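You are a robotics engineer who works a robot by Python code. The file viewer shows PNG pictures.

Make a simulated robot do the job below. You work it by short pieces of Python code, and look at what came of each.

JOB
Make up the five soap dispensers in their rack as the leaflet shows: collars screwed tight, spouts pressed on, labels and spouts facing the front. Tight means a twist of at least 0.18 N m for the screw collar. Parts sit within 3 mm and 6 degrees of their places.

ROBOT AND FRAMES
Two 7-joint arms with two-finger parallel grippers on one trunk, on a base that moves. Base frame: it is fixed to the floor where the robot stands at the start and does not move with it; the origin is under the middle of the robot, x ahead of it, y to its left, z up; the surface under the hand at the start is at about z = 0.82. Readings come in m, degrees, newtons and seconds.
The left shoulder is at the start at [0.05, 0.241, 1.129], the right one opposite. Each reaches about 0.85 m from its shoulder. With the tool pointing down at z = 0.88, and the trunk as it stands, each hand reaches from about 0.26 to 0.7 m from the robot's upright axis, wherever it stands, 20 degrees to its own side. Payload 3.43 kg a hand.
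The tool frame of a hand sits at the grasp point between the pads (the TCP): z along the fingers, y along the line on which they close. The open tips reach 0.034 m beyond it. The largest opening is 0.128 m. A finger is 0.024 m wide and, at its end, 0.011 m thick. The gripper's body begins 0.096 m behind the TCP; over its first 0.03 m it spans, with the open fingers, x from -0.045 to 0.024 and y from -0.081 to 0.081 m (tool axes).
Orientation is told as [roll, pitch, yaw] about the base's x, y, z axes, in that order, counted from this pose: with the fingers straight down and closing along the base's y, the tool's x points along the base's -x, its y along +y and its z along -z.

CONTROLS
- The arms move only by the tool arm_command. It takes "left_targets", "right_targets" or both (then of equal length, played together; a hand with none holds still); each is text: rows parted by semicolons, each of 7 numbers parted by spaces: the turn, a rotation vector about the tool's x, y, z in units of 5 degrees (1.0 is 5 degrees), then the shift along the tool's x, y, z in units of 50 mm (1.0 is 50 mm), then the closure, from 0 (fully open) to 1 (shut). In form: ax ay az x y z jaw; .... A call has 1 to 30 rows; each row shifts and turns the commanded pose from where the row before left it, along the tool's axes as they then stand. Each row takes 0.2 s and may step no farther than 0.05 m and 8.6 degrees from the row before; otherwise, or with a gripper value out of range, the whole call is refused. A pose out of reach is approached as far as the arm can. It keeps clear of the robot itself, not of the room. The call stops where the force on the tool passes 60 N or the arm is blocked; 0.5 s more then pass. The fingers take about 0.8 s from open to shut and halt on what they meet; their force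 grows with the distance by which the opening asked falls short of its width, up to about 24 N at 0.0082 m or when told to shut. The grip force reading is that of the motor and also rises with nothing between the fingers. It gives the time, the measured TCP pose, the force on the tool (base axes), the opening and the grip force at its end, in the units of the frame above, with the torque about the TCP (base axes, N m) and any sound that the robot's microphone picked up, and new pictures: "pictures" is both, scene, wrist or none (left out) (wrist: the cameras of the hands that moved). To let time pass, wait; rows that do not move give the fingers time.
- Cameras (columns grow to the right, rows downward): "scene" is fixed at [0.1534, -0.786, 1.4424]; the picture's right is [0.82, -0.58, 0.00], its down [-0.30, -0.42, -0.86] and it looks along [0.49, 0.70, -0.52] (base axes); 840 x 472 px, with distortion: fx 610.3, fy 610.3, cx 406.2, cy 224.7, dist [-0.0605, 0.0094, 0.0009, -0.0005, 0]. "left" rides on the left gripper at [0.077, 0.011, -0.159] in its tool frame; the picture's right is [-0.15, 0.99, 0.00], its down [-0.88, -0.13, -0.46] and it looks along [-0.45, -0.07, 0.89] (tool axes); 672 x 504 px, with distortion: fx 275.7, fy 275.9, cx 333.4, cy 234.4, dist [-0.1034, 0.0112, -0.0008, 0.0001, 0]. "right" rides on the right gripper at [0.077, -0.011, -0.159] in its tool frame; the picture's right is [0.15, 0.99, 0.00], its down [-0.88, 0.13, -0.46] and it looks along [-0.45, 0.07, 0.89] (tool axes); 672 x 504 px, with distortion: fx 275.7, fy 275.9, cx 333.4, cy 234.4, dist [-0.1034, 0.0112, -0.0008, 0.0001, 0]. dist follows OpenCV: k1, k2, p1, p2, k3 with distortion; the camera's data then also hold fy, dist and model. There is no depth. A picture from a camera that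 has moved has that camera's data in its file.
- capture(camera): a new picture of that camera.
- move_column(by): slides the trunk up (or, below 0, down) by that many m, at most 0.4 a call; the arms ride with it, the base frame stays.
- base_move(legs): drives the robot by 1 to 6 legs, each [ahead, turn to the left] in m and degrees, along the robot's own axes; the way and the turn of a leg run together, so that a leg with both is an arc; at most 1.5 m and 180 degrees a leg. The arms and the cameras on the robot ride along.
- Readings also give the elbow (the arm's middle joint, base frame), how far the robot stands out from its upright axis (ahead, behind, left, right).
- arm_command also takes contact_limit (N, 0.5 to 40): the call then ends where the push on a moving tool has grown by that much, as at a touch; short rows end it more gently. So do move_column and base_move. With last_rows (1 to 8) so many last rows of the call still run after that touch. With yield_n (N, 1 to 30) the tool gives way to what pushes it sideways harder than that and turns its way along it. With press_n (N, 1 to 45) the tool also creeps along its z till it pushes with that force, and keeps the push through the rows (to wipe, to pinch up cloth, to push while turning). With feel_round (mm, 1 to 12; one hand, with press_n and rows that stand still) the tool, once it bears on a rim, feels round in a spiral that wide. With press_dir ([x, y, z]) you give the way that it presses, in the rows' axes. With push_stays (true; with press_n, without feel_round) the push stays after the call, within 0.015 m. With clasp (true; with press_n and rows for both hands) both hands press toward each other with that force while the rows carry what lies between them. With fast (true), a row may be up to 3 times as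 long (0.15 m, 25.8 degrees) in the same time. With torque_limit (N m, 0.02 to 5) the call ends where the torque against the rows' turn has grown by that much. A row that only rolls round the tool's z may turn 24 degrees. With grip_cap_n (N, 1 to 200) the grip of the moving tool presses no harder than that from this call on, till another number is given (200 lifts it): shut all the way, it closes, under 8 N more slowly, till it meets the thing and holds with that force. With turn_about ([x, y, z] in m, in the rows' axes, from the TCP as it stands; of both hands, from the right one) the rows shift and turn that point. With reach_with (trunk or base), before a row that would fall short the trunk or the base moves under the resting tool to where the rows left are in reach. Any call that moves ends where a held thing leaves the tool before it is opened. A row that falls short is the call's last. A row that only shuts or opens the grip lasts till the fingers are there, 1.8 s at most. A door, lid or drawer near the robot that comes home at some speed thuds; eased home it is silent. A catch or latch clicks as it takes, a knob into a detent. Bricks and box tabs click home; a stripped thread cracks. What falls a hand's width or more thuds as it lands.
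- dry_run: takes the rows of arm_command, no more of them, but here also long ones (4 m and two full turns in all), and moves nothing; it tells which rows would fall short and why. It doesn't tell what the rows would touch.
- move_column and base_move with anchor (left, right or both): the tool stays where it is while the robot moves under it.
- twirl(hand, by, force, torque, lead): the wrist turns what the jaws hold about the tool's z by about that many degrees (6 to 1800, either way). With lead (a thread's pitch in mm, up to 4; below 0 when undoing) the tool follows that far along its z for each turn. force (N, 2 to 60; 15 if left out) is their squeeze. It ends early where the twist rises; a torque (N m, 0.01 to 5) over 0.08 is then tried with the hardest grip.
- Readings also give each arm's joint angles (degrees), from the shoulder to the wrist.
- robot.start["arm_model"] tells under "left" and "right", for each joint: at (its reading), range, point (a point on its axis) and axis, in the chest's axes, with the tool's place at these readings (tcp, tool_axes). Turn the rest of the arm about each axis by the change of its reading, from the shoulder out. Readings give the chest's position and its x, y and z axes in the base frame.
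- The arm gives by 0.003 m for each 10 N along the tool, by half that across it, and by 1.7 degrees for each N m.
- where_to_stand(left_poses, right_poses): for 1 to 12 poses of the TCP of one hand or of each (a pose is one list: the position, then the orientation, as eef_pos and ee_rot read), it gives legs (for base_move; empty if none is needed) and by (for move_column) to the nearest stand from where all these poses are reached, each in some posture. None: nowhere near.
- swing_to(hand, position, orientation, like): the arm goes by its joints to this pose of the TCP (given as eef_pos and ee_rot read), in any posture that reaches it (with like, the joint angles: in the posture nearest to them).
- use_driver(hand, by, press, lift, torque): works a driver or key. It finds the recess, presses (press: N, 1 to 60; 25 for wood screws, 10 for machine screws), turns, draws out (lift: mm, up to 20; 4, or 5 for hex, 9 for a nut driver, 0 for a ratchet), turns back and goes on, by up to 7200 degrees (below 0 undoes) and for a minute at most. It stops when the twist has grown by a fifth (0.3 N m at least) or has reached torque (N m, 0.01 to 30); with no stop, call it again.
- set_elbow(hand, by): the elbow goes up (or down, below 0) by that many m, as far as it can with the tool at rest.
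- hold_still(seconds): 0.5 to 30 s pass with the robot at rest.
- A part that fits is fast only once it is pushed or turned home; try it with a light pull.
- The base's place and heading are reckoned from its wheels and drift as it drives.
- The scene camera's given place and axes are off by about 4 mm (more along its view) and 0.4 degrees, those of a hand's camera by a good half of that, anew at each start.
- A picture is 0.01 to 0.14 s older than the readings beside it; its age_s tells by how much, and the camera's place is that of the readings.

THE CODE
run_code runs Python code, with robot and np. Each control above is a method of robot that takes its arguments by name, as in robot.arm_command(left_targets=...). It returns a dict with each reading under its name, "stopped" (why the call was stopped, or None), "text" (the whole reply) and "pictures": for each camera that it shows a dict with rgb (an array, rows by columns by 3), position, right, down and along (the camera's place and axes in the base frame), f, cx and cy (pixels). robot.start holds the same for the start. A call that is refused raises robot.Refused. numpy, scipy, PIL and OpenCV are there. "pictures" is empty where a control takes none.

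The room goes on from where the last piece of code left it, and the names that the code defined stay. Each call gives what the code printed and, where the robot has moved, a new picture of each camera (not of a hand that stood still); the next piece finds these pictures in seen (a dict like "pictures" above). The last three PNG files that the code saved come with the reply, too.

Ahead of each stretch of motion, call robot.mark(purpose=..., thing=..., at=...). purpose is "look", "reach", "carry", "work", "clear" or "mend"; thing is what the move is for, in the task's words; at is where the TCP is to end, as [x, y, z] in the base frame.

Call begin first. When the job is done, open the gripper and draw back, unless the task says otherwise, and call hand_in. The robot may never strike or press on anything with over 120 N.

Request:
begin()

```text
The code runs in /workdir/runs/start0.
clock: 0.0
left_eef_pos: [0.4363, 0.0613, 1.1327]
left_ee_rot: [0.1, 0.0, -0.1]
left_wrist_force: [-0.5, -0.8, 1.5]
left_ft_torque: [0.01, 0.0, 0.03]
left_grip_width: 0.128
left_gripper_force: 0.0
left_joint angles: [117.9, 18.0, -84.1, 81.1, -65.0, 107.4, -111.5]
left_elbow: [0.3157, 0.3179, 1.2722]
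right_eef_pos: [0.3879, -0.3013, 1.1488]
right_ee_rot: [-0.1, 0.0, 0.0]
right_wrist_force: [-0.1, 0.2, -0.4]
right_ft_torque: [0.05, -0.02, -0.03]
right_grip_width: 0.1281
right_gripper_force: 0.1
right_joint angles: [-14.5, 137.0, 34.6, 98.9, -43.4, 93.3, -148.9]
right_elbow: [0.1237, -0.4441, 1.3521]
trunk travel left (down, up): [-0.3, 0.101]
robot x, y, heading: [-0.002, 0.0021, -0.1]
stands out: [0.481, 0.28, 0.381, 0.519]
chest position: [0.0005, -0.0005, 1.1297]
chest axes: [[1.0, 0.0, 0.0], [0.0, 1.0, 0.0], [0.0, 0.0, 1.0]]
at 0 s; pictures: scene, right, left
```

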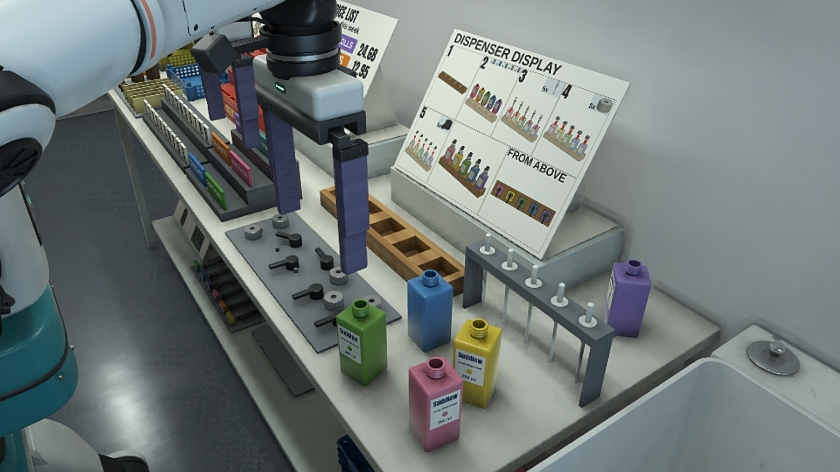

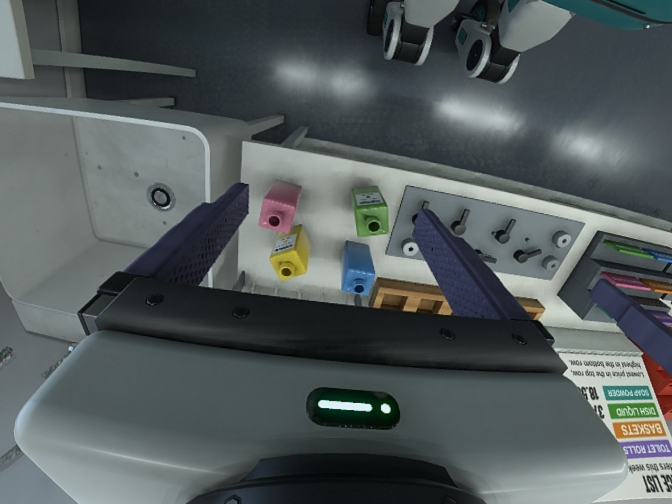

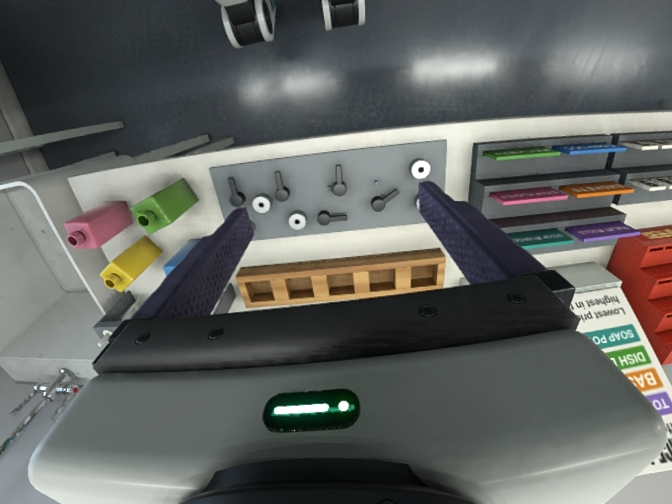

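```python
from PIL import Image
import cv2, json
print(robot.start.keys())
for k,v in robot.start['pictures'].items():
    print(k,{kk:(vv if kk!='rgb' else vv.shape) for kk,vv in v.items()})
print(robot.start['arm_model'])
print(robot.start['text'])
S0=robot.start['pictures']
def crop(img,x0,y0,x1,y1,s,name):
    im=Image.fromarray(img[y0:y1,x0:x1]).resize(((x1-x0)*s,(y1-y0)*s),Image.LANCZOS); im.save(name)
crop(S0['scene']['rgb'],385,20,645,270,5,'a.png')
crop(S0['scene']['rgb'],210,170,680,470,3,'b.png')
```

```text
dict_keys(['stopped', 'text', 'clock', 'left_eef_pos', 'left_ee_rot', 'left_wrist_force', 'left_ft_torque', 'left_grip_width', 'left_gripper_force', 'left_joint angles', 'left_elbow', 'right_eef_pos', 'right_ee_rot', 'right_wrist_force', 'right_ft_torque', 'right_grip_width', 'right_gripper_force', 'right_joint angles', 'right_elbow', 'trunk travel left (down, up)', 'robot x, y, heading', 'stands out', 'chest position', 'chest axes', 'pictures', 'arm_model'])
scene {'position': array([ 0.1534, -0.786 ,  1.4424]), 'right': array([ 0.8174, -0.5761,  0.    ]), 'down': array([-0.2983, -0.4232, -0.8556]), 'along': array([ 0.4929,  0.6993, -0.5177]), 'f': 610.3, 'cx': 406.2, 'cy': 224.7, 'fy': 610.3, 'dist': array([-0.0605,  0.0094,  0.0009, -0.0005,  0.    ]), 'model': 'radial', 'age_s': 0.119, 'rgb': (472, 840, 3)}
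right {'position': array([ 0.3126, -0.3118,  1.3065]), 'right': array([-1.460e-01,  9.893e-01, -1.000e-04]), 'down': array([0.8804, 0.13  , 0.4561]), 'along': array([ 0.4512,  0.0665, -0.8899]), 'f': 275.7, 'cx': 333.4, 'cy': 234.4, 'fy': 275.9, 'dist': array([-1.034e-01,  1.120e-02, -8.000e-04,  1.000e-04,  0.000e+00]), 'model': 'radial', 'age_s': 0.026, 'rgb': (504, 672, 3)}
left {'position': array([0.3599, 0.0716, 1.2912]), 'right': array([0.1451, 0.9894, 0.001 ]), 'down': array([ 0.8803, -0.1295,  0.4563]), 'along': array([ 0.4516, -0.0654, -0.8898]), 'f': 275.7, 'cx': 333.4, 'cy': 234.4, 'fy': 275.9, 'dist': array([-1.034e-01,  1.120e-02, -8.000e-04,  1.000e-04,  0.000e+00]), 'model': 'radial', 'age_s': 0.044, 'rgb': (504, 672, 3)}
{'left': {'at': [117.88, 17.95, -84.13, 81.08, -65.0, 107.43, -111.53], 'range': [[-66.0, 170.0], [-23.0, 147.0], [-147.0, 147.0], [2.0, 144.0], [-164.0, 164.0], [-115.0, 115.0], [-172.0, 172.0]], 'point': [[0.05, 0.1767, 0.0], [0.05, 0.2411, 0.0], [0.1282, 0.2698, 0.0414], [0.3151, 0.3178, 0.1426], [0.3647, 0.2416, 0.1794], [0.4363, 0.0606, 0.2406], [0.4363, 0.0606, 0.1856]], 'axis': [[0.0, -1.0, 0.0], [-0.4676, 0.0, 0.8839], [-0.8409, -0.3082, -0.4448], [0.493, -0.0973, -0.8646], [-0.3508, 0.8871, -0.2999], [0.9299, 0.3678, 0.0001], [-0.0002, 0.0004, 1.0]], 'slides': [False, False, False, False, False, False, False], 'tcp': [0.4364, 0.0606, 0.0046], 'tool_axes': [[-1.0, -0.0008, -0.0002], [-0.0008, 1.0, -0.0004], [0.0002, -0.0004, -1.0]]}, 'right': {'at': [-14.47, 136.98, 34.64, 98.9, -43.4, 93.31, -148.88], 'range': [[-66.0, 170.0], [-23.0, 147.0], [-147.0, 147.0], [2.0, 144.0], [-164.0, 164.0], [-115.0, 115.0], [-172.0, 172.0]], 'point': [[0.05, -0.1768, 0.0], [0.05, -0.2412, 0.0], [0.067, -0.3046, 0.0658], [0.1245, -0.4443, 0.2229],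 [0.2129, -0.407, 0.243], [0.3872, -0.3017, 0.2549], [0.3873, -0.3017, 0.1999]], 'axis': [[0.0, -1.0, 0.0], [-0.9683, 0.0, 0.2498], [0.1827, -0.6822, 0.708], [-0.4101, 0.6016, 0.6855], [0.8545, 0.5161, 0.0583], [-0.517, 0.856, -0.0006], [0.0007, -0.0002, -1.0]], 'slides': [False, False, False, False, False, False, False], 'tcp': [0.3874, -0.3017, 0.0189], 'tool_axes': [[-1.0, -0.0002, -0.0007], [-0.0002, 1.0, -0.0002], [0.0007, -0.0002, -1.0]]}}
clock: 0.0
left_eef_pos: [0.4363, 0.0613, 1.1327]
left_ee_rot: [0.1, 0.0, -0.1]
left_wrist_force: [-0.5, -0.8, 1.5]
left_ft_torque: [0.01, 0.0, 0.03]
left_grip_width: 0.128
left_gripper_force: 0.0
left_joint angles: [117.9, 18.0, -84.1, 81.1, -65.0, 107.4, -111.5]
left_elbow: [0.3157, 0.3179, 1.2722]
right_eef_pos: [0.3879, -0.3013, 1.1488]
right_ee_rot: [-0.1, 0.0, 0.0]
right_wrist_force: [-0.1, 0.2, -0.4]
right_ft_torque: [0.05, -0.02, -0.03]
right_grip_width: 0.1281
right_gripper_force: 0.1
right_joint angles: [-14.5, 137.0, 34.6, 98.9, -43.4, 93.3, -148.9]
right_elbow: [0.1237, -0.4441, 1.3521]
trunk travel left (down, up): [-0.3, 0.101]
robot x, y, heading: [-0.002, 0.0021, -0.1]
stands out: [0.481, 0.28, 0.381, 0.519]
chest position: [0.0005, -0.0005, 1.1297]
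chest axes: [[1.0, 0.0, 0.0], [0.0, 1.0, 0.0], [0.0, 0.0, 1.0]]
at 0 s; pictures: a.png, b.png
```

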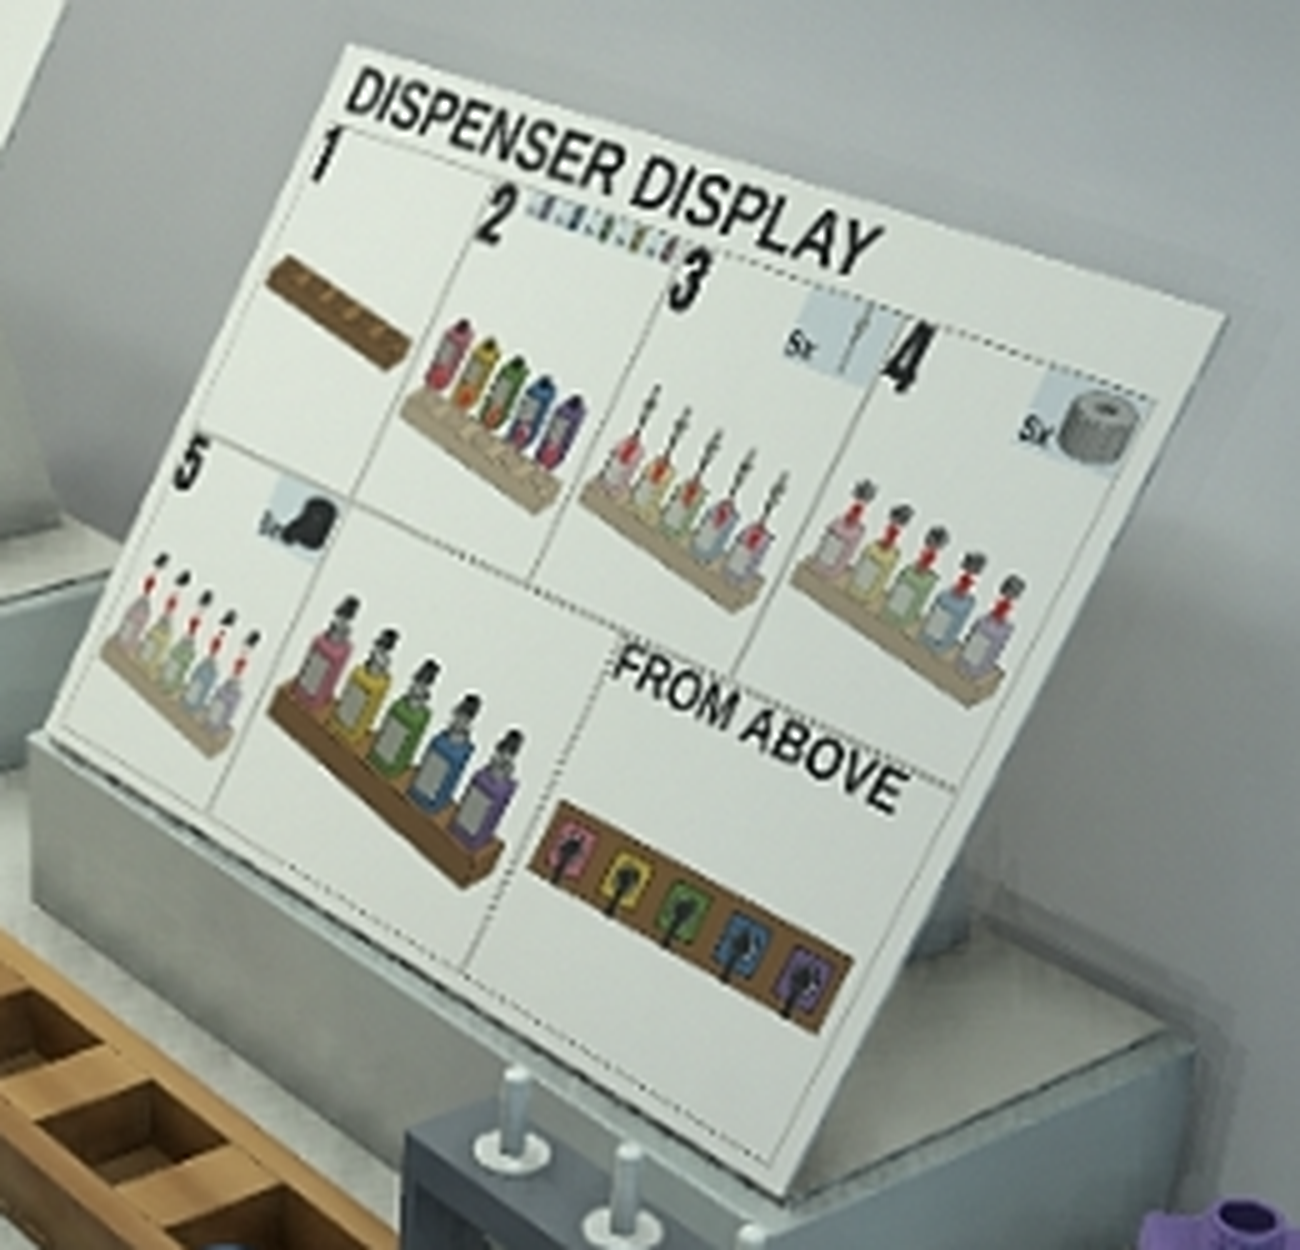

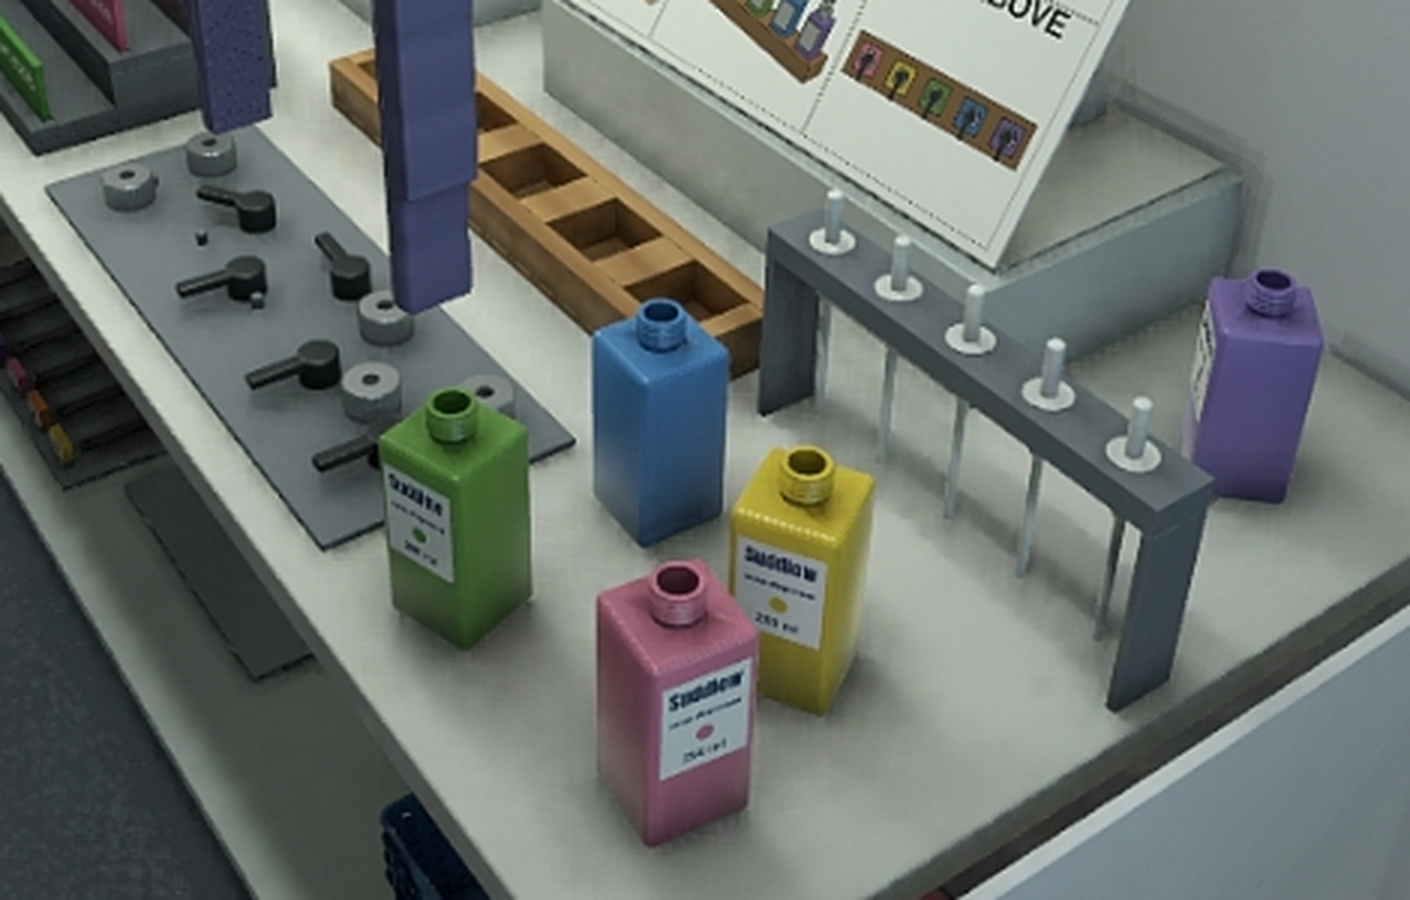

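```python
from scipy.spatial.transform import Rotation as Rot
from scipy.optimize import least_squares
def Kmat(c): return np.array([[c['f'],0,c['cx']],[0,c['fy'],c['cy']],[0,0,1.]])
def Rc(c):
    R=np.array([c['right'],c['down'],c['along']],float)
    u,s,vt=np.linalg.svd(R); return u@vt
def proj(c,P):
    P=np.atleast_2d(np.array(P,float))
    X=(P-c['position'])@Rc(c).T
    x=X[:,0]/X[:,2]; y=X[:,1]/X[:,2]; k1,k2,p1,p2,k3=c['dist']
    r2=x*x+y*y; f=1+k1*r2+k2*r2*r2+k3*r2**3
    xd=x*f+2*p1*x*y+p2*(r2+2*x*x); yd=y*f+p1*(r2+2*y*y)+2*p2*x*y
    return np.stack([c['f']*xd+c['cx'],c['fy']*yd+c['cy']],1)
def ray(c,uv):
    p=cv2.undistortPointsIter(np.array([[uv]],float),Kmat(c),np.array(c['dist'],float),None,None,(3,100,1e-10))[0,0]
    d=Rc(c).T@np.array([p[0],p[1],1.]); return d/np.linalg.norm(d)
def onz(c,uv,z):
    d=ray(c,uv); t=(z-c['position'][2])/d[2]; return c['position']+t*d
def tri(obs):
    A=np.zeros((3,3)); b=np.zeros(3)
    for c,uv in obs:
        d=ray(c,uv); M=np.eye(3)-np.outer(d,d); A+=M; b+=M@c['position']
    P=np.linalg.solve(A,b)
    return P,[np.round(proj(c,P)[0]-uv,1) for c,uv in obs]
np.set_printoptions(precision=4,suppress=True,linewidth=160)
from PIL import ImageDraw
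def zoom(c,x0,y0,x1,y1,s,name,pts=None,grid=10,lines=None,gamma=1.0):
    img=c['rgb'] if isinstance(c,dict) else c
    if gamma!=1.0: img=(255*(img/255.)**gamma).astype(np.uint8)
    im=Image.fromarray(img).crop((x0,y0,x1,y1)).resize(((x1-x0)*s,(y1-y0)*s),Image.BICUBIC)
    d=ImageDraw.Draw(im)
    T=lambda p:((p[0]-x0+.5)*s,(p[1]-y0+.5)*s)
    if grid:
        for x in range((x0//grid+1)*grid,x1,grid):
            X=(x-x0+.5)*s; d.line([(X,0),(X,8)],fill=(255,255,0)); d.text((X+2,8),str(x),fill=(255,255,0))
        for y in range((y0//grid+1)*grid,y1,grid):
            Y=(y-y0+.5)*s; d.line([(0,Y),(8,Y)],fill=(255,255,0)); d.text((10,Y-5),str(y),fill=(255,255,0))
    if pts is not None:
        for p in pts:
            X,Y=T(p); d.ellipse([X-2,Y-2,X+2,Y+2],fill=(255,0,0))
    if lines is not None:
        for L in lines: d.line([T(p) for p in L],fill=(255,0,0))
    im.save(name)
zoom(S0['left'],200,130,470,320,5,'a.png')
zoom(S0['right'],230,160,470,320,6,'b.png')
zoom(S0['left'],50,160,230,310,7,'c.png')
```

```text
at 0 s; pictures: a.png, b.png, c.png
```

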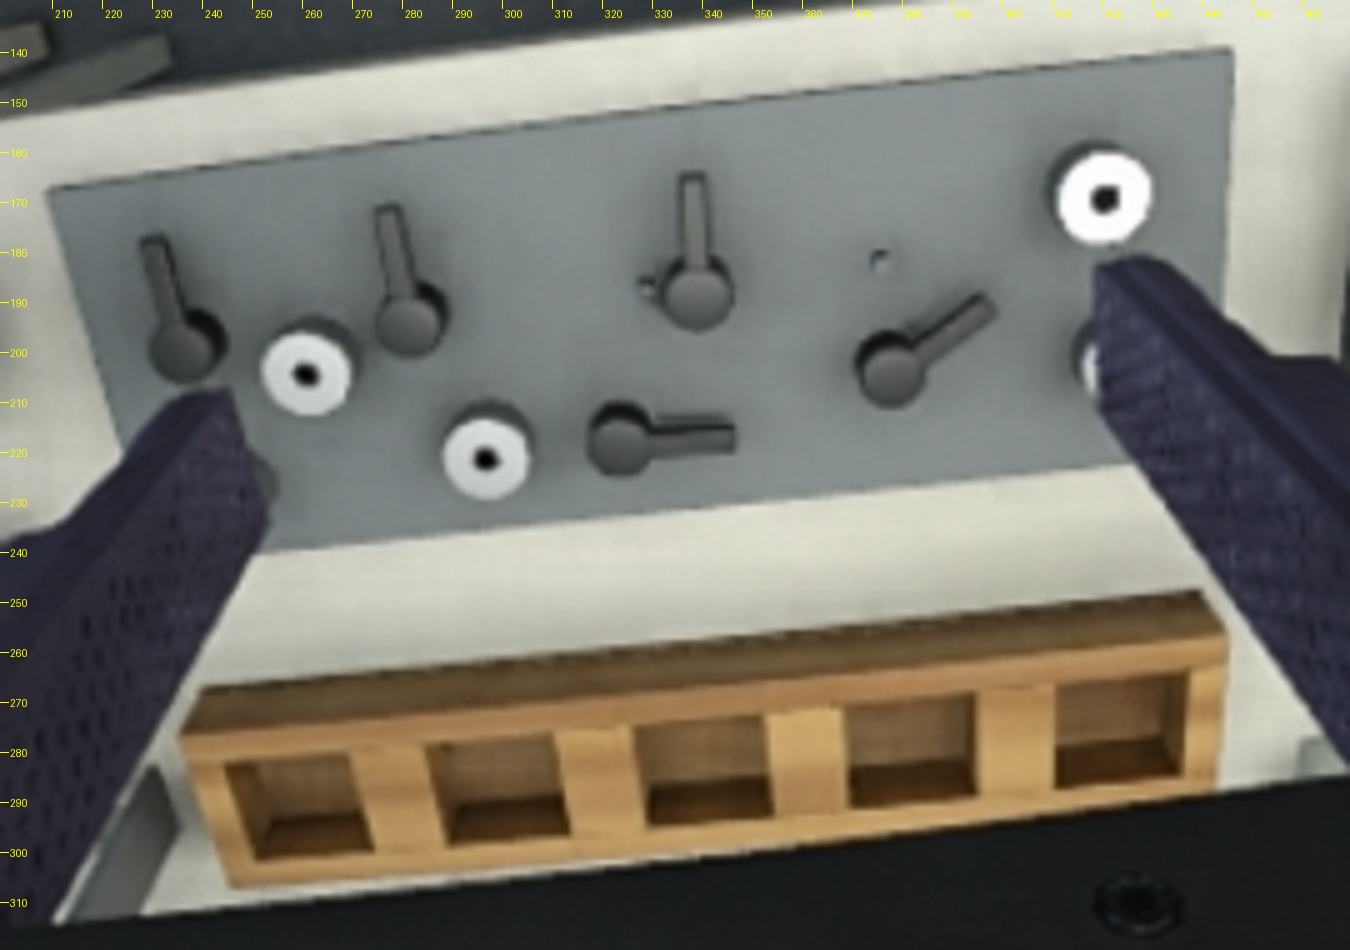

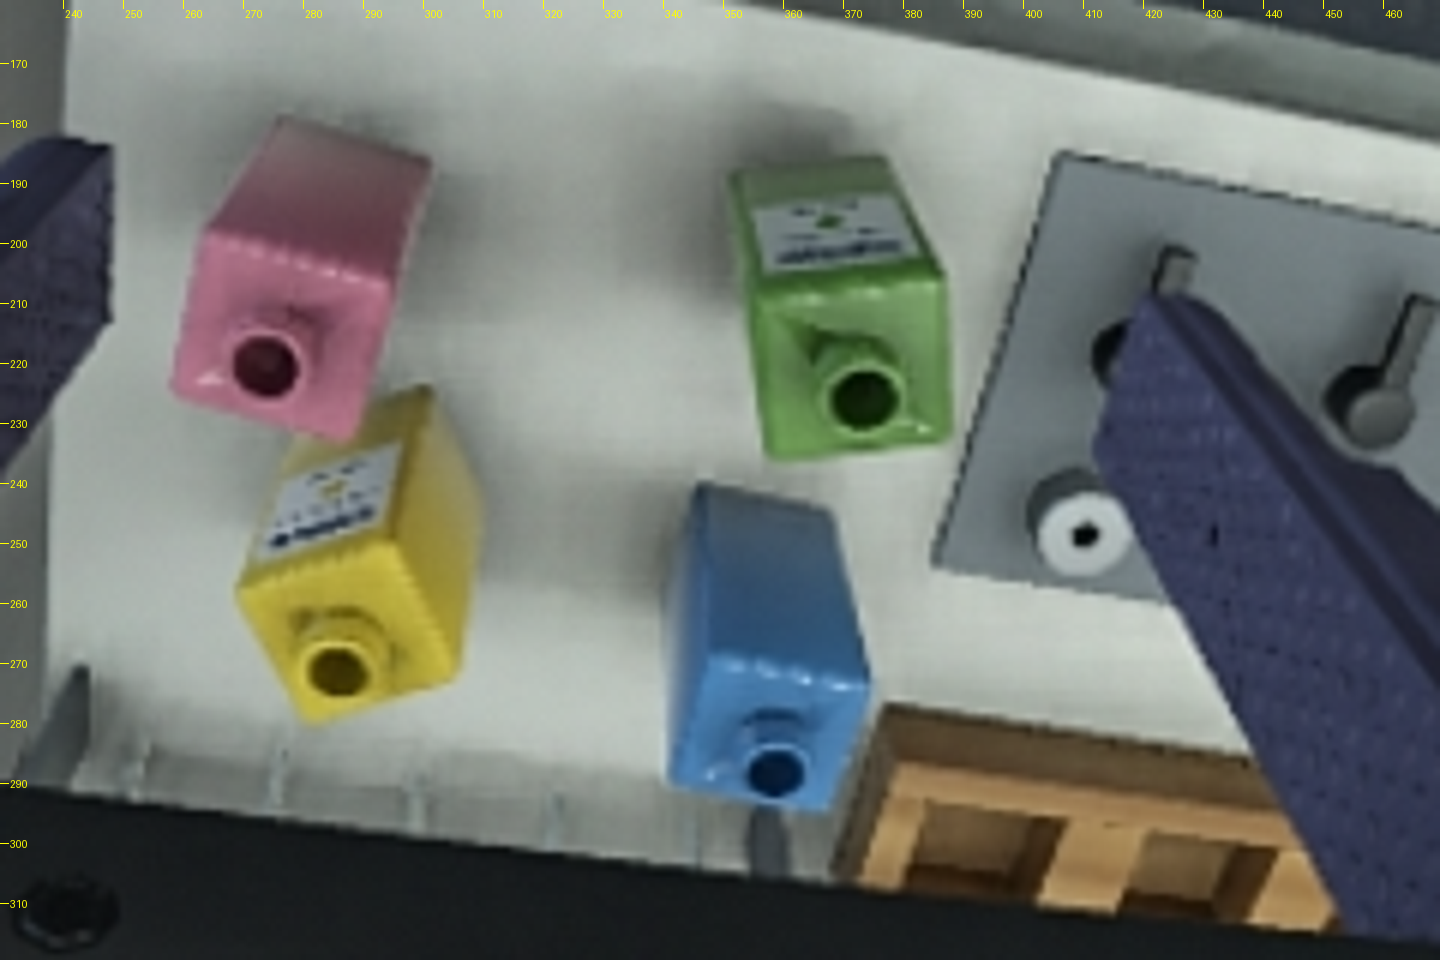

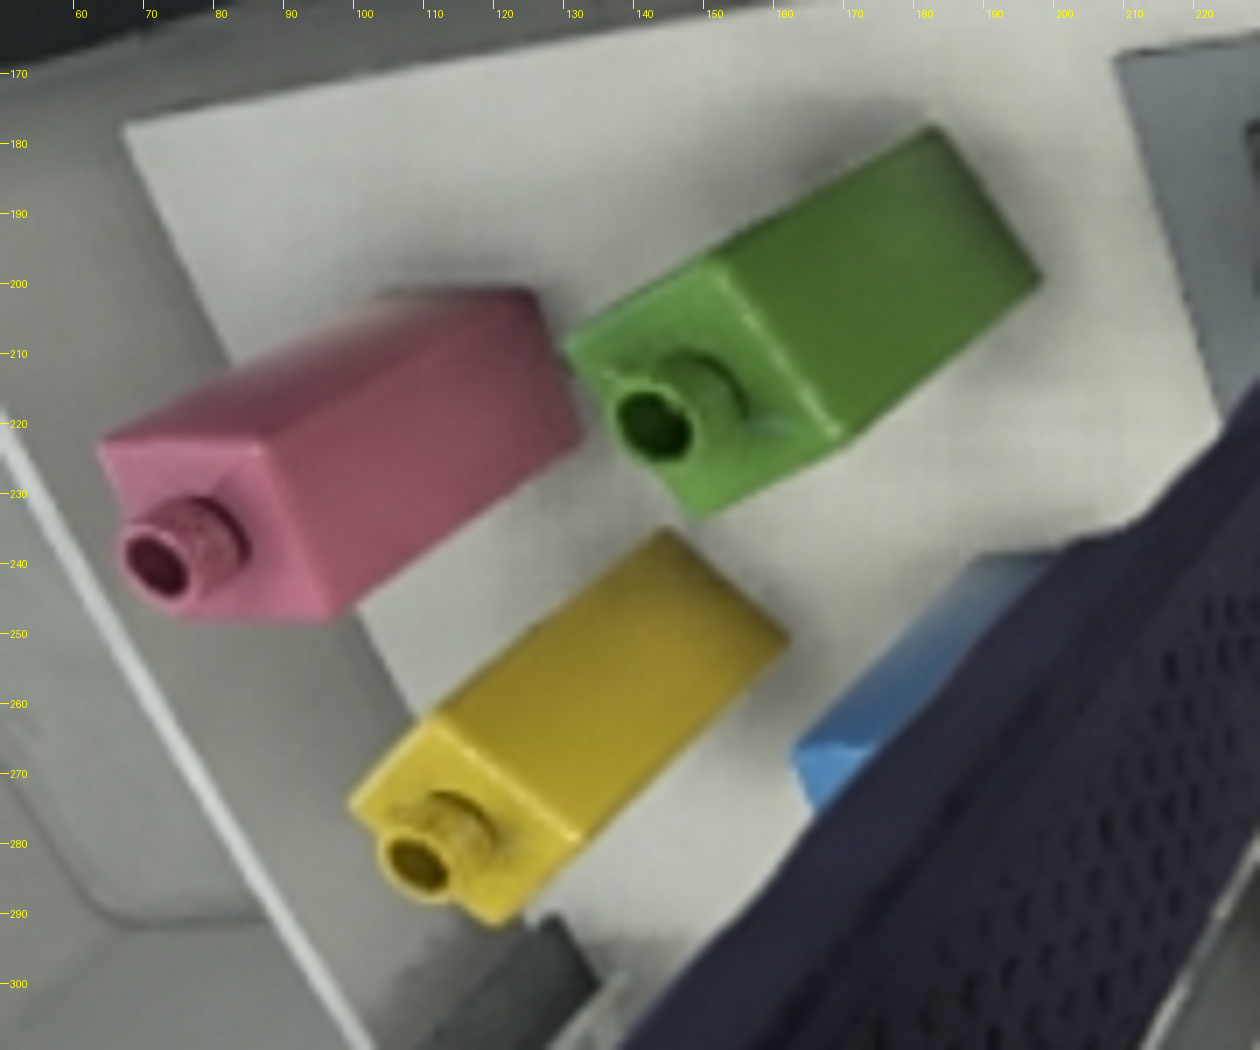

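```python
zoom(S0['scene'],325,260,515,460,6,'a.png')
zoom(S0['scene'],455,220,665,415,6,'b.png')
zoom(S0['scene'],215,175,475,360,5,'c.png')
```

```text
at 0 s; pictures: a.png, b.png, c.png
```

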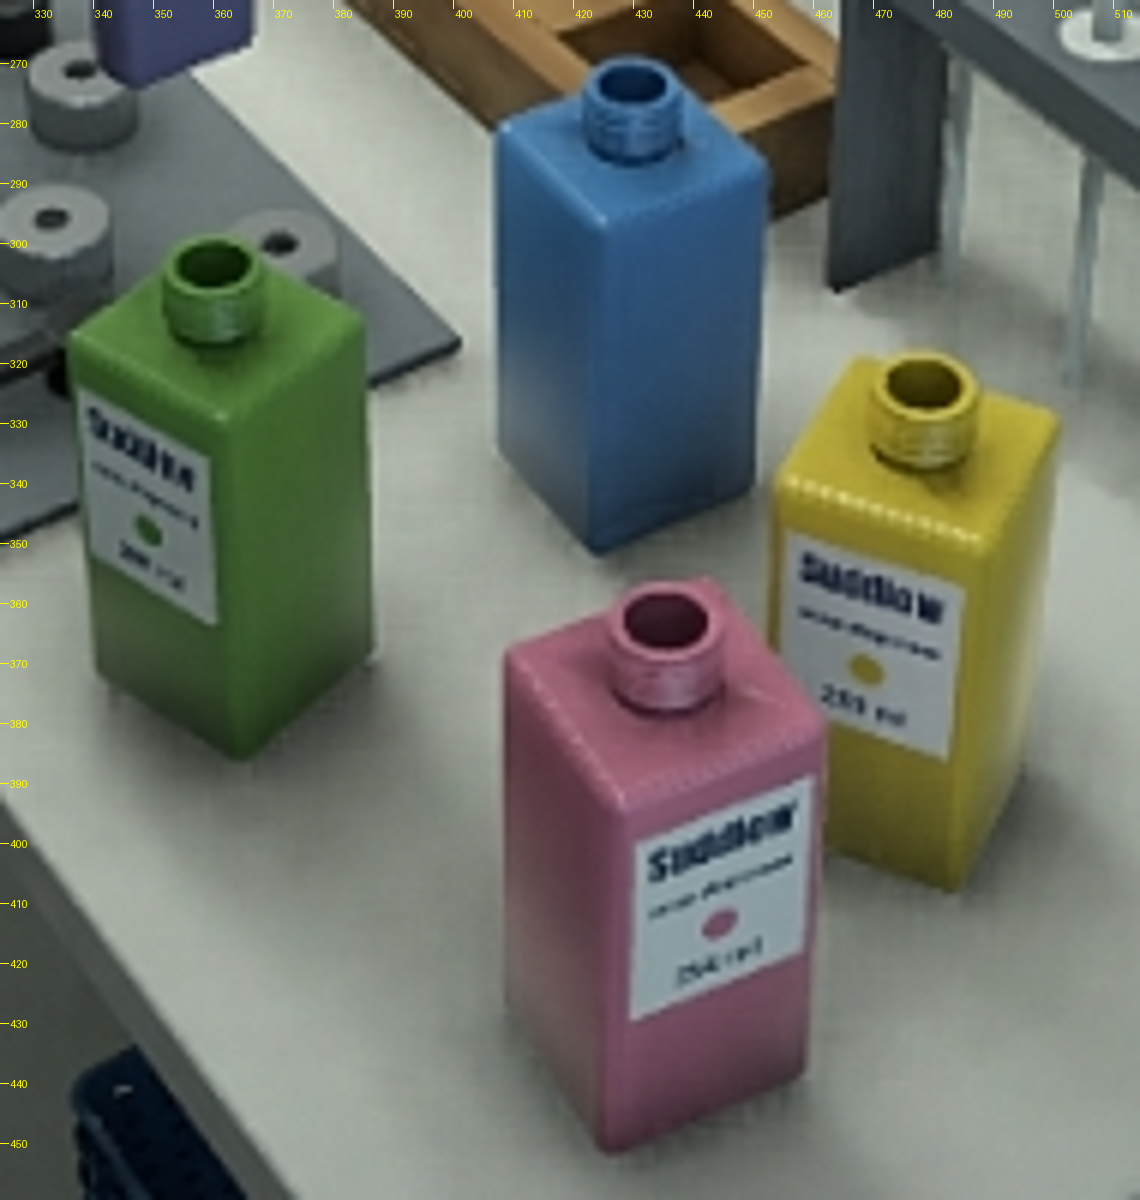

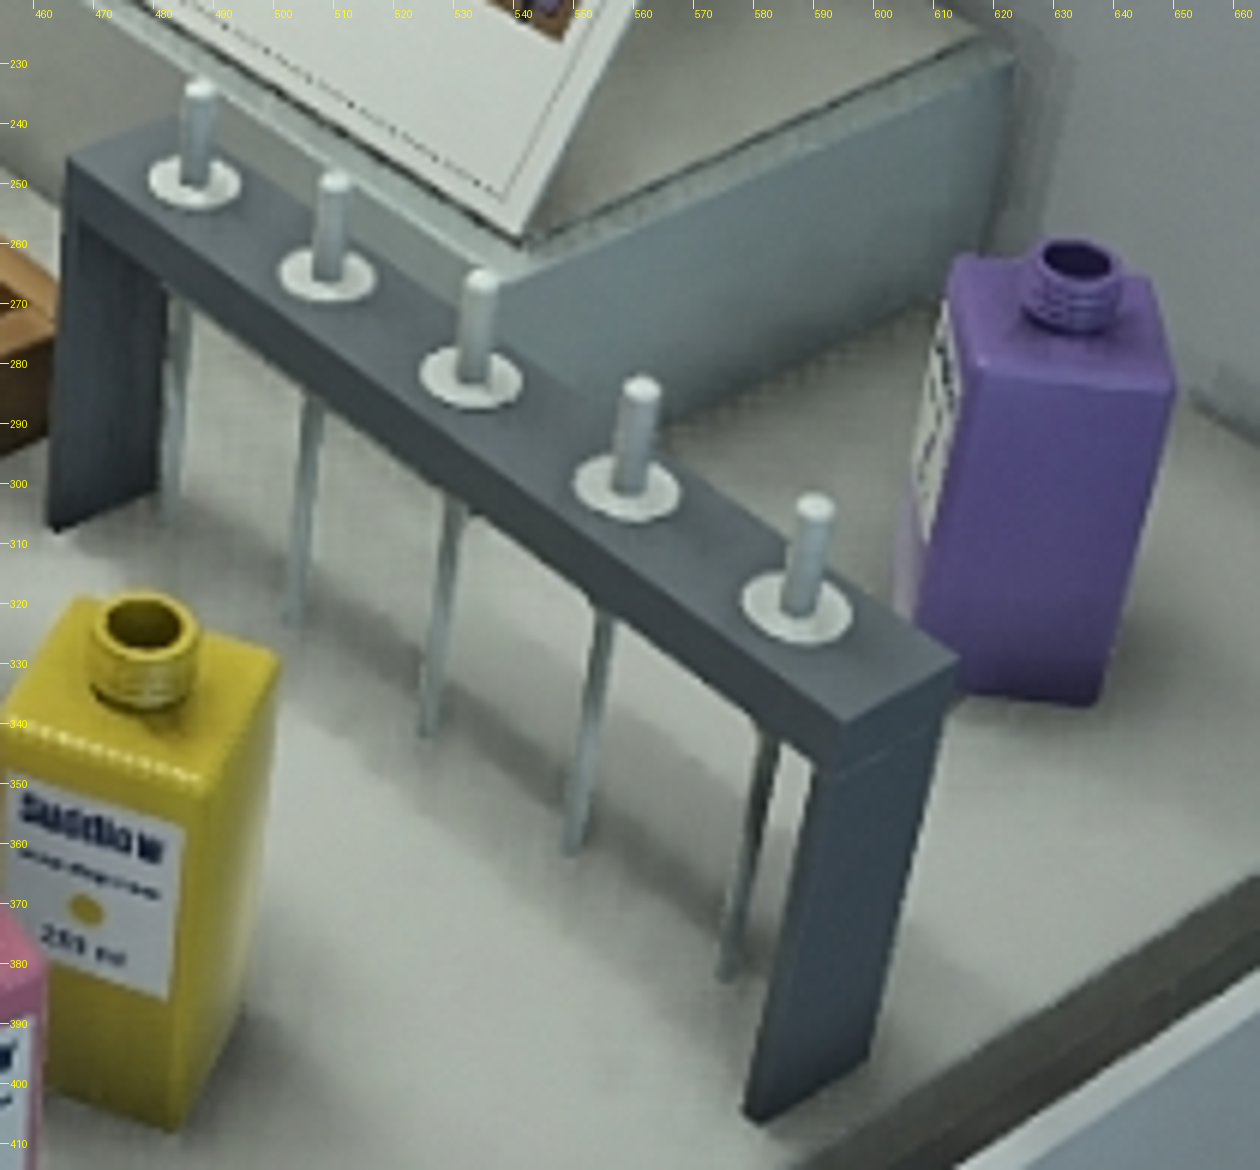

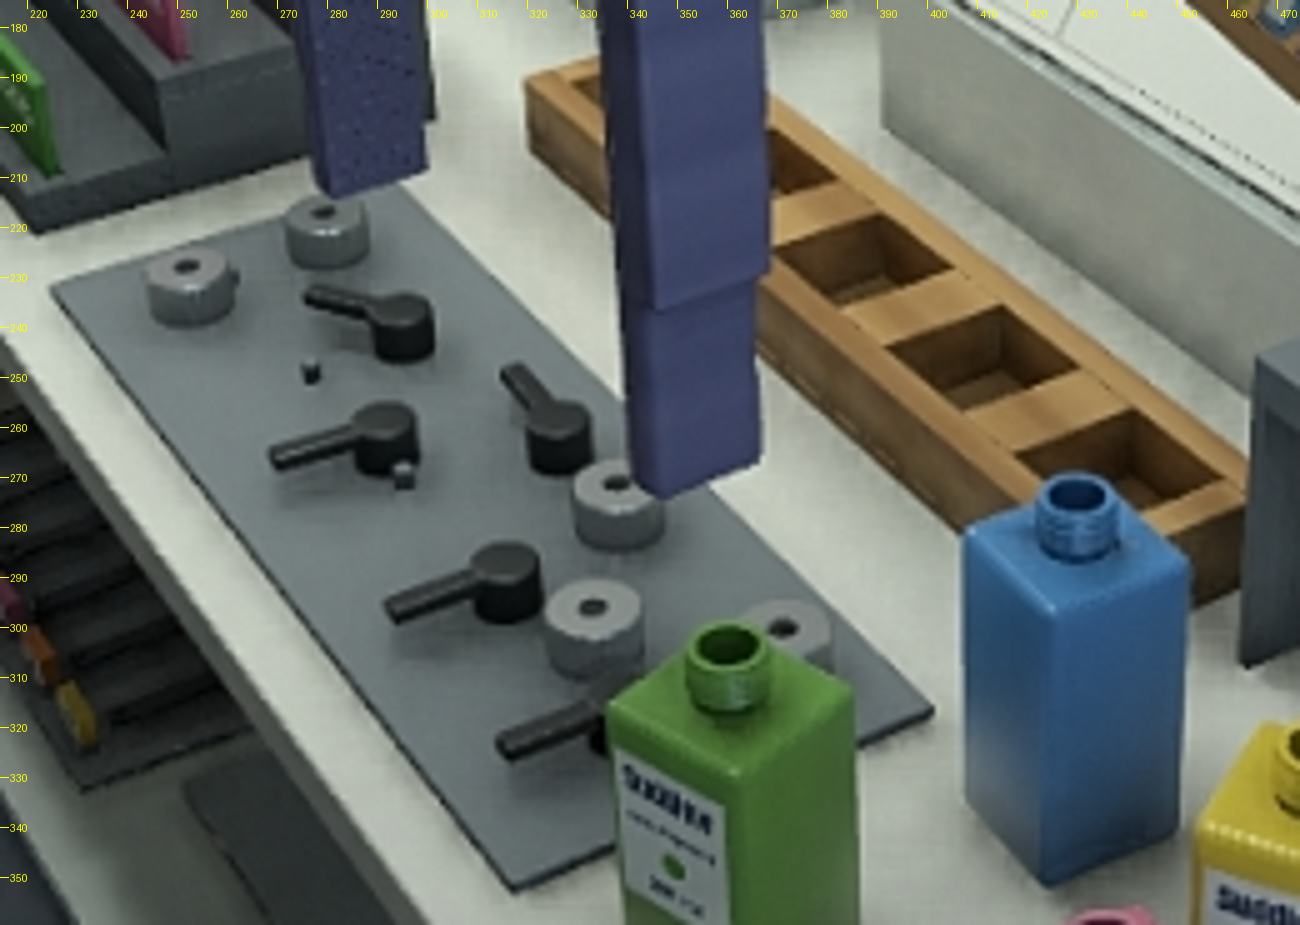

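```python
def Z(x0,y0,s): return lambda X,Y:(x0+X/s-.5,y0+Y/s-.5)
sA=Z(325,260,6); sB=Z(455,220,6); sC=Z(215,175,5)
lA=Z(200,130,5); rB=Z(230,160,6); lC=Z(50,160,7)
pts={
'pink':{'scene':sA(666,620),'right':rB(266,367),'left':lC(156,567)},
'yellow':{'scene':sA(924,383),'right':rB(338,671),'left':lC(417,865)},
'green':{'scene':sA(213,263),'right':rB(863,400),'left':lC(654,426)},
'blue':{'scene':sA(632,83),'right':rB(775,773)},
'matFR':{'scene':sC(515,888),'right':rB(1059,151),'left':lA(47,188)},
'matBR':{'scene':sC(935,710),'right':rB(932,565)},
'matFL':{'scene':sC(50,289),'left':lA(1232,47)},
'c1':{'scene':sC(187,266),'left':lA(1104,198)},
'c3':{'scene':sC(617,483),'left':lA(486,458)},
'c4':{'scene':sC(593,607),'left':lA(306,374)},
'c5':{'scene':sC(783,627),'right':rB(1085,535)},
's1':{'scene':sC(403,310),'left':lA(891,375)},
's2':{'scene':sC(385,420),'left':lA(697,298)},
's3':{'scene':sC(558,417),'left':lA(620,447)},
's4':{'scene':sC(505,563),'left':lA(408,326),'right':rB(1379,417)},
'rackFL':{'scene':sC(526,79),'left':lA(1228,634)},
'p5BR':{'scene':sC(1225,476),'left':lA(255,861)},
'p5BL':{'scene':sC(1136,408),'left':lA(376,853)},
'p5FL':{'scene':sC(1012,455),'left':lA(351,753),'right':rB(1064,818)},
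'p4BR':{'scene':sC(1079,365),'left':lA(447,846)},
'p4BL':{'scene':sC(1003,305),'left':lA(572,836)},
'p4FL':{'scene':sC(885,349),'left':lA(556,732),'right':rB(1279,848)},
'p4FR':{'scene':sC(963,411),'left':lA(425,744),'right':rB(1144,831)},
'p3BR':{'scene':sC(953,266),'left':lA(646,827)},
'p3BL':{'scene':sC(880,212),'left':lA(775,816)},
'p3FL':{'scene':sC(772,250),'left':lA(764,714)},
'p3FR':{'scene':sC(840,309),'left':lA(632,726)},
}
for k,v in pts.items():
    P,e=tri([(S0[c],np.array(uv)) for c,uv in v.items()]); print(k,P,e)
```

```text
pink [ 0.4879 -0.3753  0.9367] [array([ 2. , -2.5]), array([-0.4, -1.6]), array([ 0.6, -0.9])]
yellow [ 0.5752 -0.3511  0.9372] [array([ 1.8, -2.3]), array([-0. , -1.3]), array([ 0.3, -0.9])]
green [ 0.4745 -0.2288  0.9367] [array([ 2.1, -2.5]), array([-0.5, -2.1]), array([ 0.6, -0.9])]
blue [ 0.5917 -0.227   0.935 ] [array([ 1.7, -1.8]), array([ 0.4, -2.1])]
matFR [ 0.4367 -0.1597  0.8164] [array([ 1.5, -1.9]), array([-0.7, -1.6]), array([ 0.7, -0.4])]
matBR [ 0.5879 -0.1616  0.8127] [array([ 1.8, -1.4]), array([ 0.5, -1.7])]
matFL [0.4492 0.2542 0.808 ] [array([ 1. , -0.3]), array([ 0.2, -1.2])]
c1 [0.489  0.202  0.8313] [array([ 1.3, -0.6]), array([ 0.2, -1.6])]
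c3 [ 0.5512 -0.0232  0.8357] [array([ 1.5, -1. ]), array([-0. , -1.7])]
c4 [ 0.5099 -0.0797  0.8363] [array([ 1.5, -0.9]), array([-0. , -1.6])]
c5 [ 0.558  -0.1194  0.8326] [array([ 1.9, -1.3]), array([ 0.6, -1.8])]
s1 [0.5427 0.1248 0.8318] [array([ 1.2, -0.7]), array([ 0. , -1.4])]
s2 [0.5041 0.0605 0.8329] [array([ 1.4, -0.7]), array([ 0. , -1.6])]
s3 [0.5548 0.0254 0.8344] [array([ 1.4, -0.9]), array([ 0. , -1.6])]
s4 [ 0.5001 -0.0392  0.8359] [array([ 1.8, -2.2]), array([ 0.6, -0.7]), array([-0.6, -2. ])]
rackFL [0.6618 0.2461 0.8425] [array([ 1.4, -1.3]), array([-0.1, -2.1])]
p5BR [ 0.7108 -0.1541  0.8502] [array([ 1.3, -1.5]), array([ 0. , -1.6])]
p5BL [ 0.7136 -0.1028  0.8487] [array([ 1.5, -1.7]), array([-0. , -1.9])]
p5FL [ 0.664  -0.1006  0.8486] [array([ 2.5, -2.2]), array([-0.1, -1.3]), array([ 0.5, -1.4])]
p4BR [ 0.7122 -0.0719  0.8507] [array([ 1.5, -1.7]), array([-0., -2.])]
p4BL [ 0.7161 -0.0207  0.8481] [array([ 1.5, -1.7]), array([-0.1, -2. ])]
p4FL [ 0.6673 -0.018   0.8472] [array([ 2.2, -2.4]), array([ 0. , -0.9]), array([ 0.1, -1.9])]
p4FR [ 0.6647 -0.0704  0.8492] [array([ 2.4, -1.9]), array([-0.2, -0.8]), array([ 0.6, -1.7])]
p3BR [0.7151 0.0101 0.8495] [array([ 1.3, -1.5]), array([-0.1, -1.9])]
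p3BL [0.718  0.0626 0.8474] [array([ 1.5, -1.7]), array([-0.1, -2.2])]
p3FL [0.6692 0.0638 0.8459] [array([ 1.4, -1.4]), array([-0.1, -2. ])]
p3FR [0.6662 0.0122 0.8472] [array([ 1.5, -1.5]), array([-0.1, -2. ])]
at 0 s; pictures: none, as the robot has not moved
```

```python
CAL={'scene':np.zeros(6),'left':np.zeros(6),'right':np.zeros(6)}  # rotvec (cam axes), shift (cam axes)
def corr(c,name,cal=None,W=None):
    v=(cal or CAL)[name]; R=Rc(c)
    R2=Rot.from_rotvec(v[:3]).as_matrix()@R
    p=np.array(c['position'])+R.T@v[3:]
    d=dict(c); d['position']=p; d['right'],d['down'],d['along']=R2; return d
pts['c2']={'scene':sC(323,212)}
groups={'neck':['pink','yellow','green','blue'],'mat':['matFR','matBR','matFL'],'col':['c1','c3','c4','c5'],'sp':['s1','s2','s3','s4'],'rack':[k for k in pts if k[0]=='p' and k!='pink']+['rackFL']}
names=[k for k in pts if len(pts[k])>1]
gz={k:g for g,l in groups.items() for k in l}; gl=list(groups)
x0=np.concatenate([np.zeros(18),[.937,.815,.835,.835,.85],np.concatenate([tri([(S0[c],np.array(uv)) for c,uv in pts[k].items()])[0][:2] for k in names])])
def res(x):
    cal={'scene':x[:6],'left':x[6:12],'right':x[12:18]}; cams={n:corr(S0[n],n,cal) for n in cal}
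    r=[]
    for i,k in enumerate(names):
        P=[x[23+2*i],x[24+2*i],x[18+gl.index(gz[k])]]
        for c,uv in pts[k].items(): r+=list((proj(cams[c],P)[0]-uv)/0.3)
    r+=list(x[:3]/np.radians(.3))+list(x[3:6]/np.array([.003,.003,.005]))
    for o in (6,12): r+=list(x[o:o+3]/np.radians(.2))+list(x[o+3:o+6]/.002)
    return np.array(r)
s=least_squares(res,x0,x_scale=1e-3); x=s.x
print(np.sqrt(np.mean(s.fun[:-18]**2))*.3, s.fun[-18:])
CAL={'scene':x[:6],'left':x[6:12],'right':x[12:18]}
for n in CAL: print(n,np.degrees(CAL[n][:3]),CAL[n][3:]*1000)
print(dict(zip(gl,x[18:23])))
P0={k:np.array([x[23+2*i],x[24+2*i],x[18+gl.index(gz[k])]]) for i,k in enumerate(names)}
for k in P0: print(k,P0[k])
C0={n:corr(S0[n],n) for n in CAL}
zoom(S0['right'],200,0,672,200,3,'a.png',grid=20,gamma=.7)
zoom(S0['scene'],0,150,400,472,3,'b.png',grid=20,gamma=.7)
zoom(S0['left'],0,0,672,250,2,'c.png',grid=50,gamma=.7)
```

```text
0.18809278751090305 [-0.684  -0.2703 -1.0481  0.2817 -1.1057 -0.2108 -0.5018  0.5621 -0.4597  0.0464  0.2857  0.9528  0.2111 -0.7129  1.2208  0.0586 -0.8905 -0.5048]
scene [-0.2052 -0.0811 -0.3144] [ 0.845  -3.317  -1.0539]
left [-0.1004  0.1124 -0.0919] [0.0927 0.5715 1.9057]
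right [ 0.0422 -0.1426  0.2442] [ 0.1172 -1.781  -1.0097]
{'neck': np.float64(0.9394343301240439), 'mat': np.float64(0.8215772871334797), 'col': np.float64(0.8428766599913035), 'sp': np.float64(0.8418651656044743), 'rack': np.float64(0.8537218531467208)}
pink [ 0.4875 -0.3734  0.9394]
yellow [ 0.5749 -0.3495  0.9394]
green [ 0.4743 -0.2272  0.9394]
blue [ 0.5909 -0.2264  0.9394]
matFR [ 0.4362 -0.1586  0.8216]
matBR [ 0.5848 -0.1632  0.8216]
matFL [0.4492 0.2476 0.8216]
c1 [0.4886 0.1973 0.8429]
c3 [ 0.551  -0.0229  0.8429]
c4 [ 0.5102 -0.0784  0.8429]
c5 [ 0.5543 -0.1225  0.8429]
s1 [0.5418 0.1222 0.8419]
s2 [0.5041 0.0596 0.8419]
s3 [0.5545 0.025  0.8419]
s4 [ 0.4988 -0.0393  0.8419]
rackFL [0.6587 0.2399 0.8537]
p5BR [ 0.711  -0.1534  0.8537]
p5BL [ 0.713  -0.1026  0.8537]
p5FL [ 0.6617 -0.1002  0.8537]
p4BR [ 0.7128 -0.0714  0.8537]
p4BL [ 0.7153 -0.0212  0.8537]
p4FL [ 0.6642 -0.0188  0.8537]
p4FR [ 0.6628 -0.07    0.8537]
p3BR [0.7152 0.0099 0.8537]
p3BL [0.7169 0.0612 0.8537]
p3FL [0.6676 0.0621 0.8537]
p3FR [0.6653 0.0115 0.8537]
at 0 s; pictures: a.png, b.png, c.png
```

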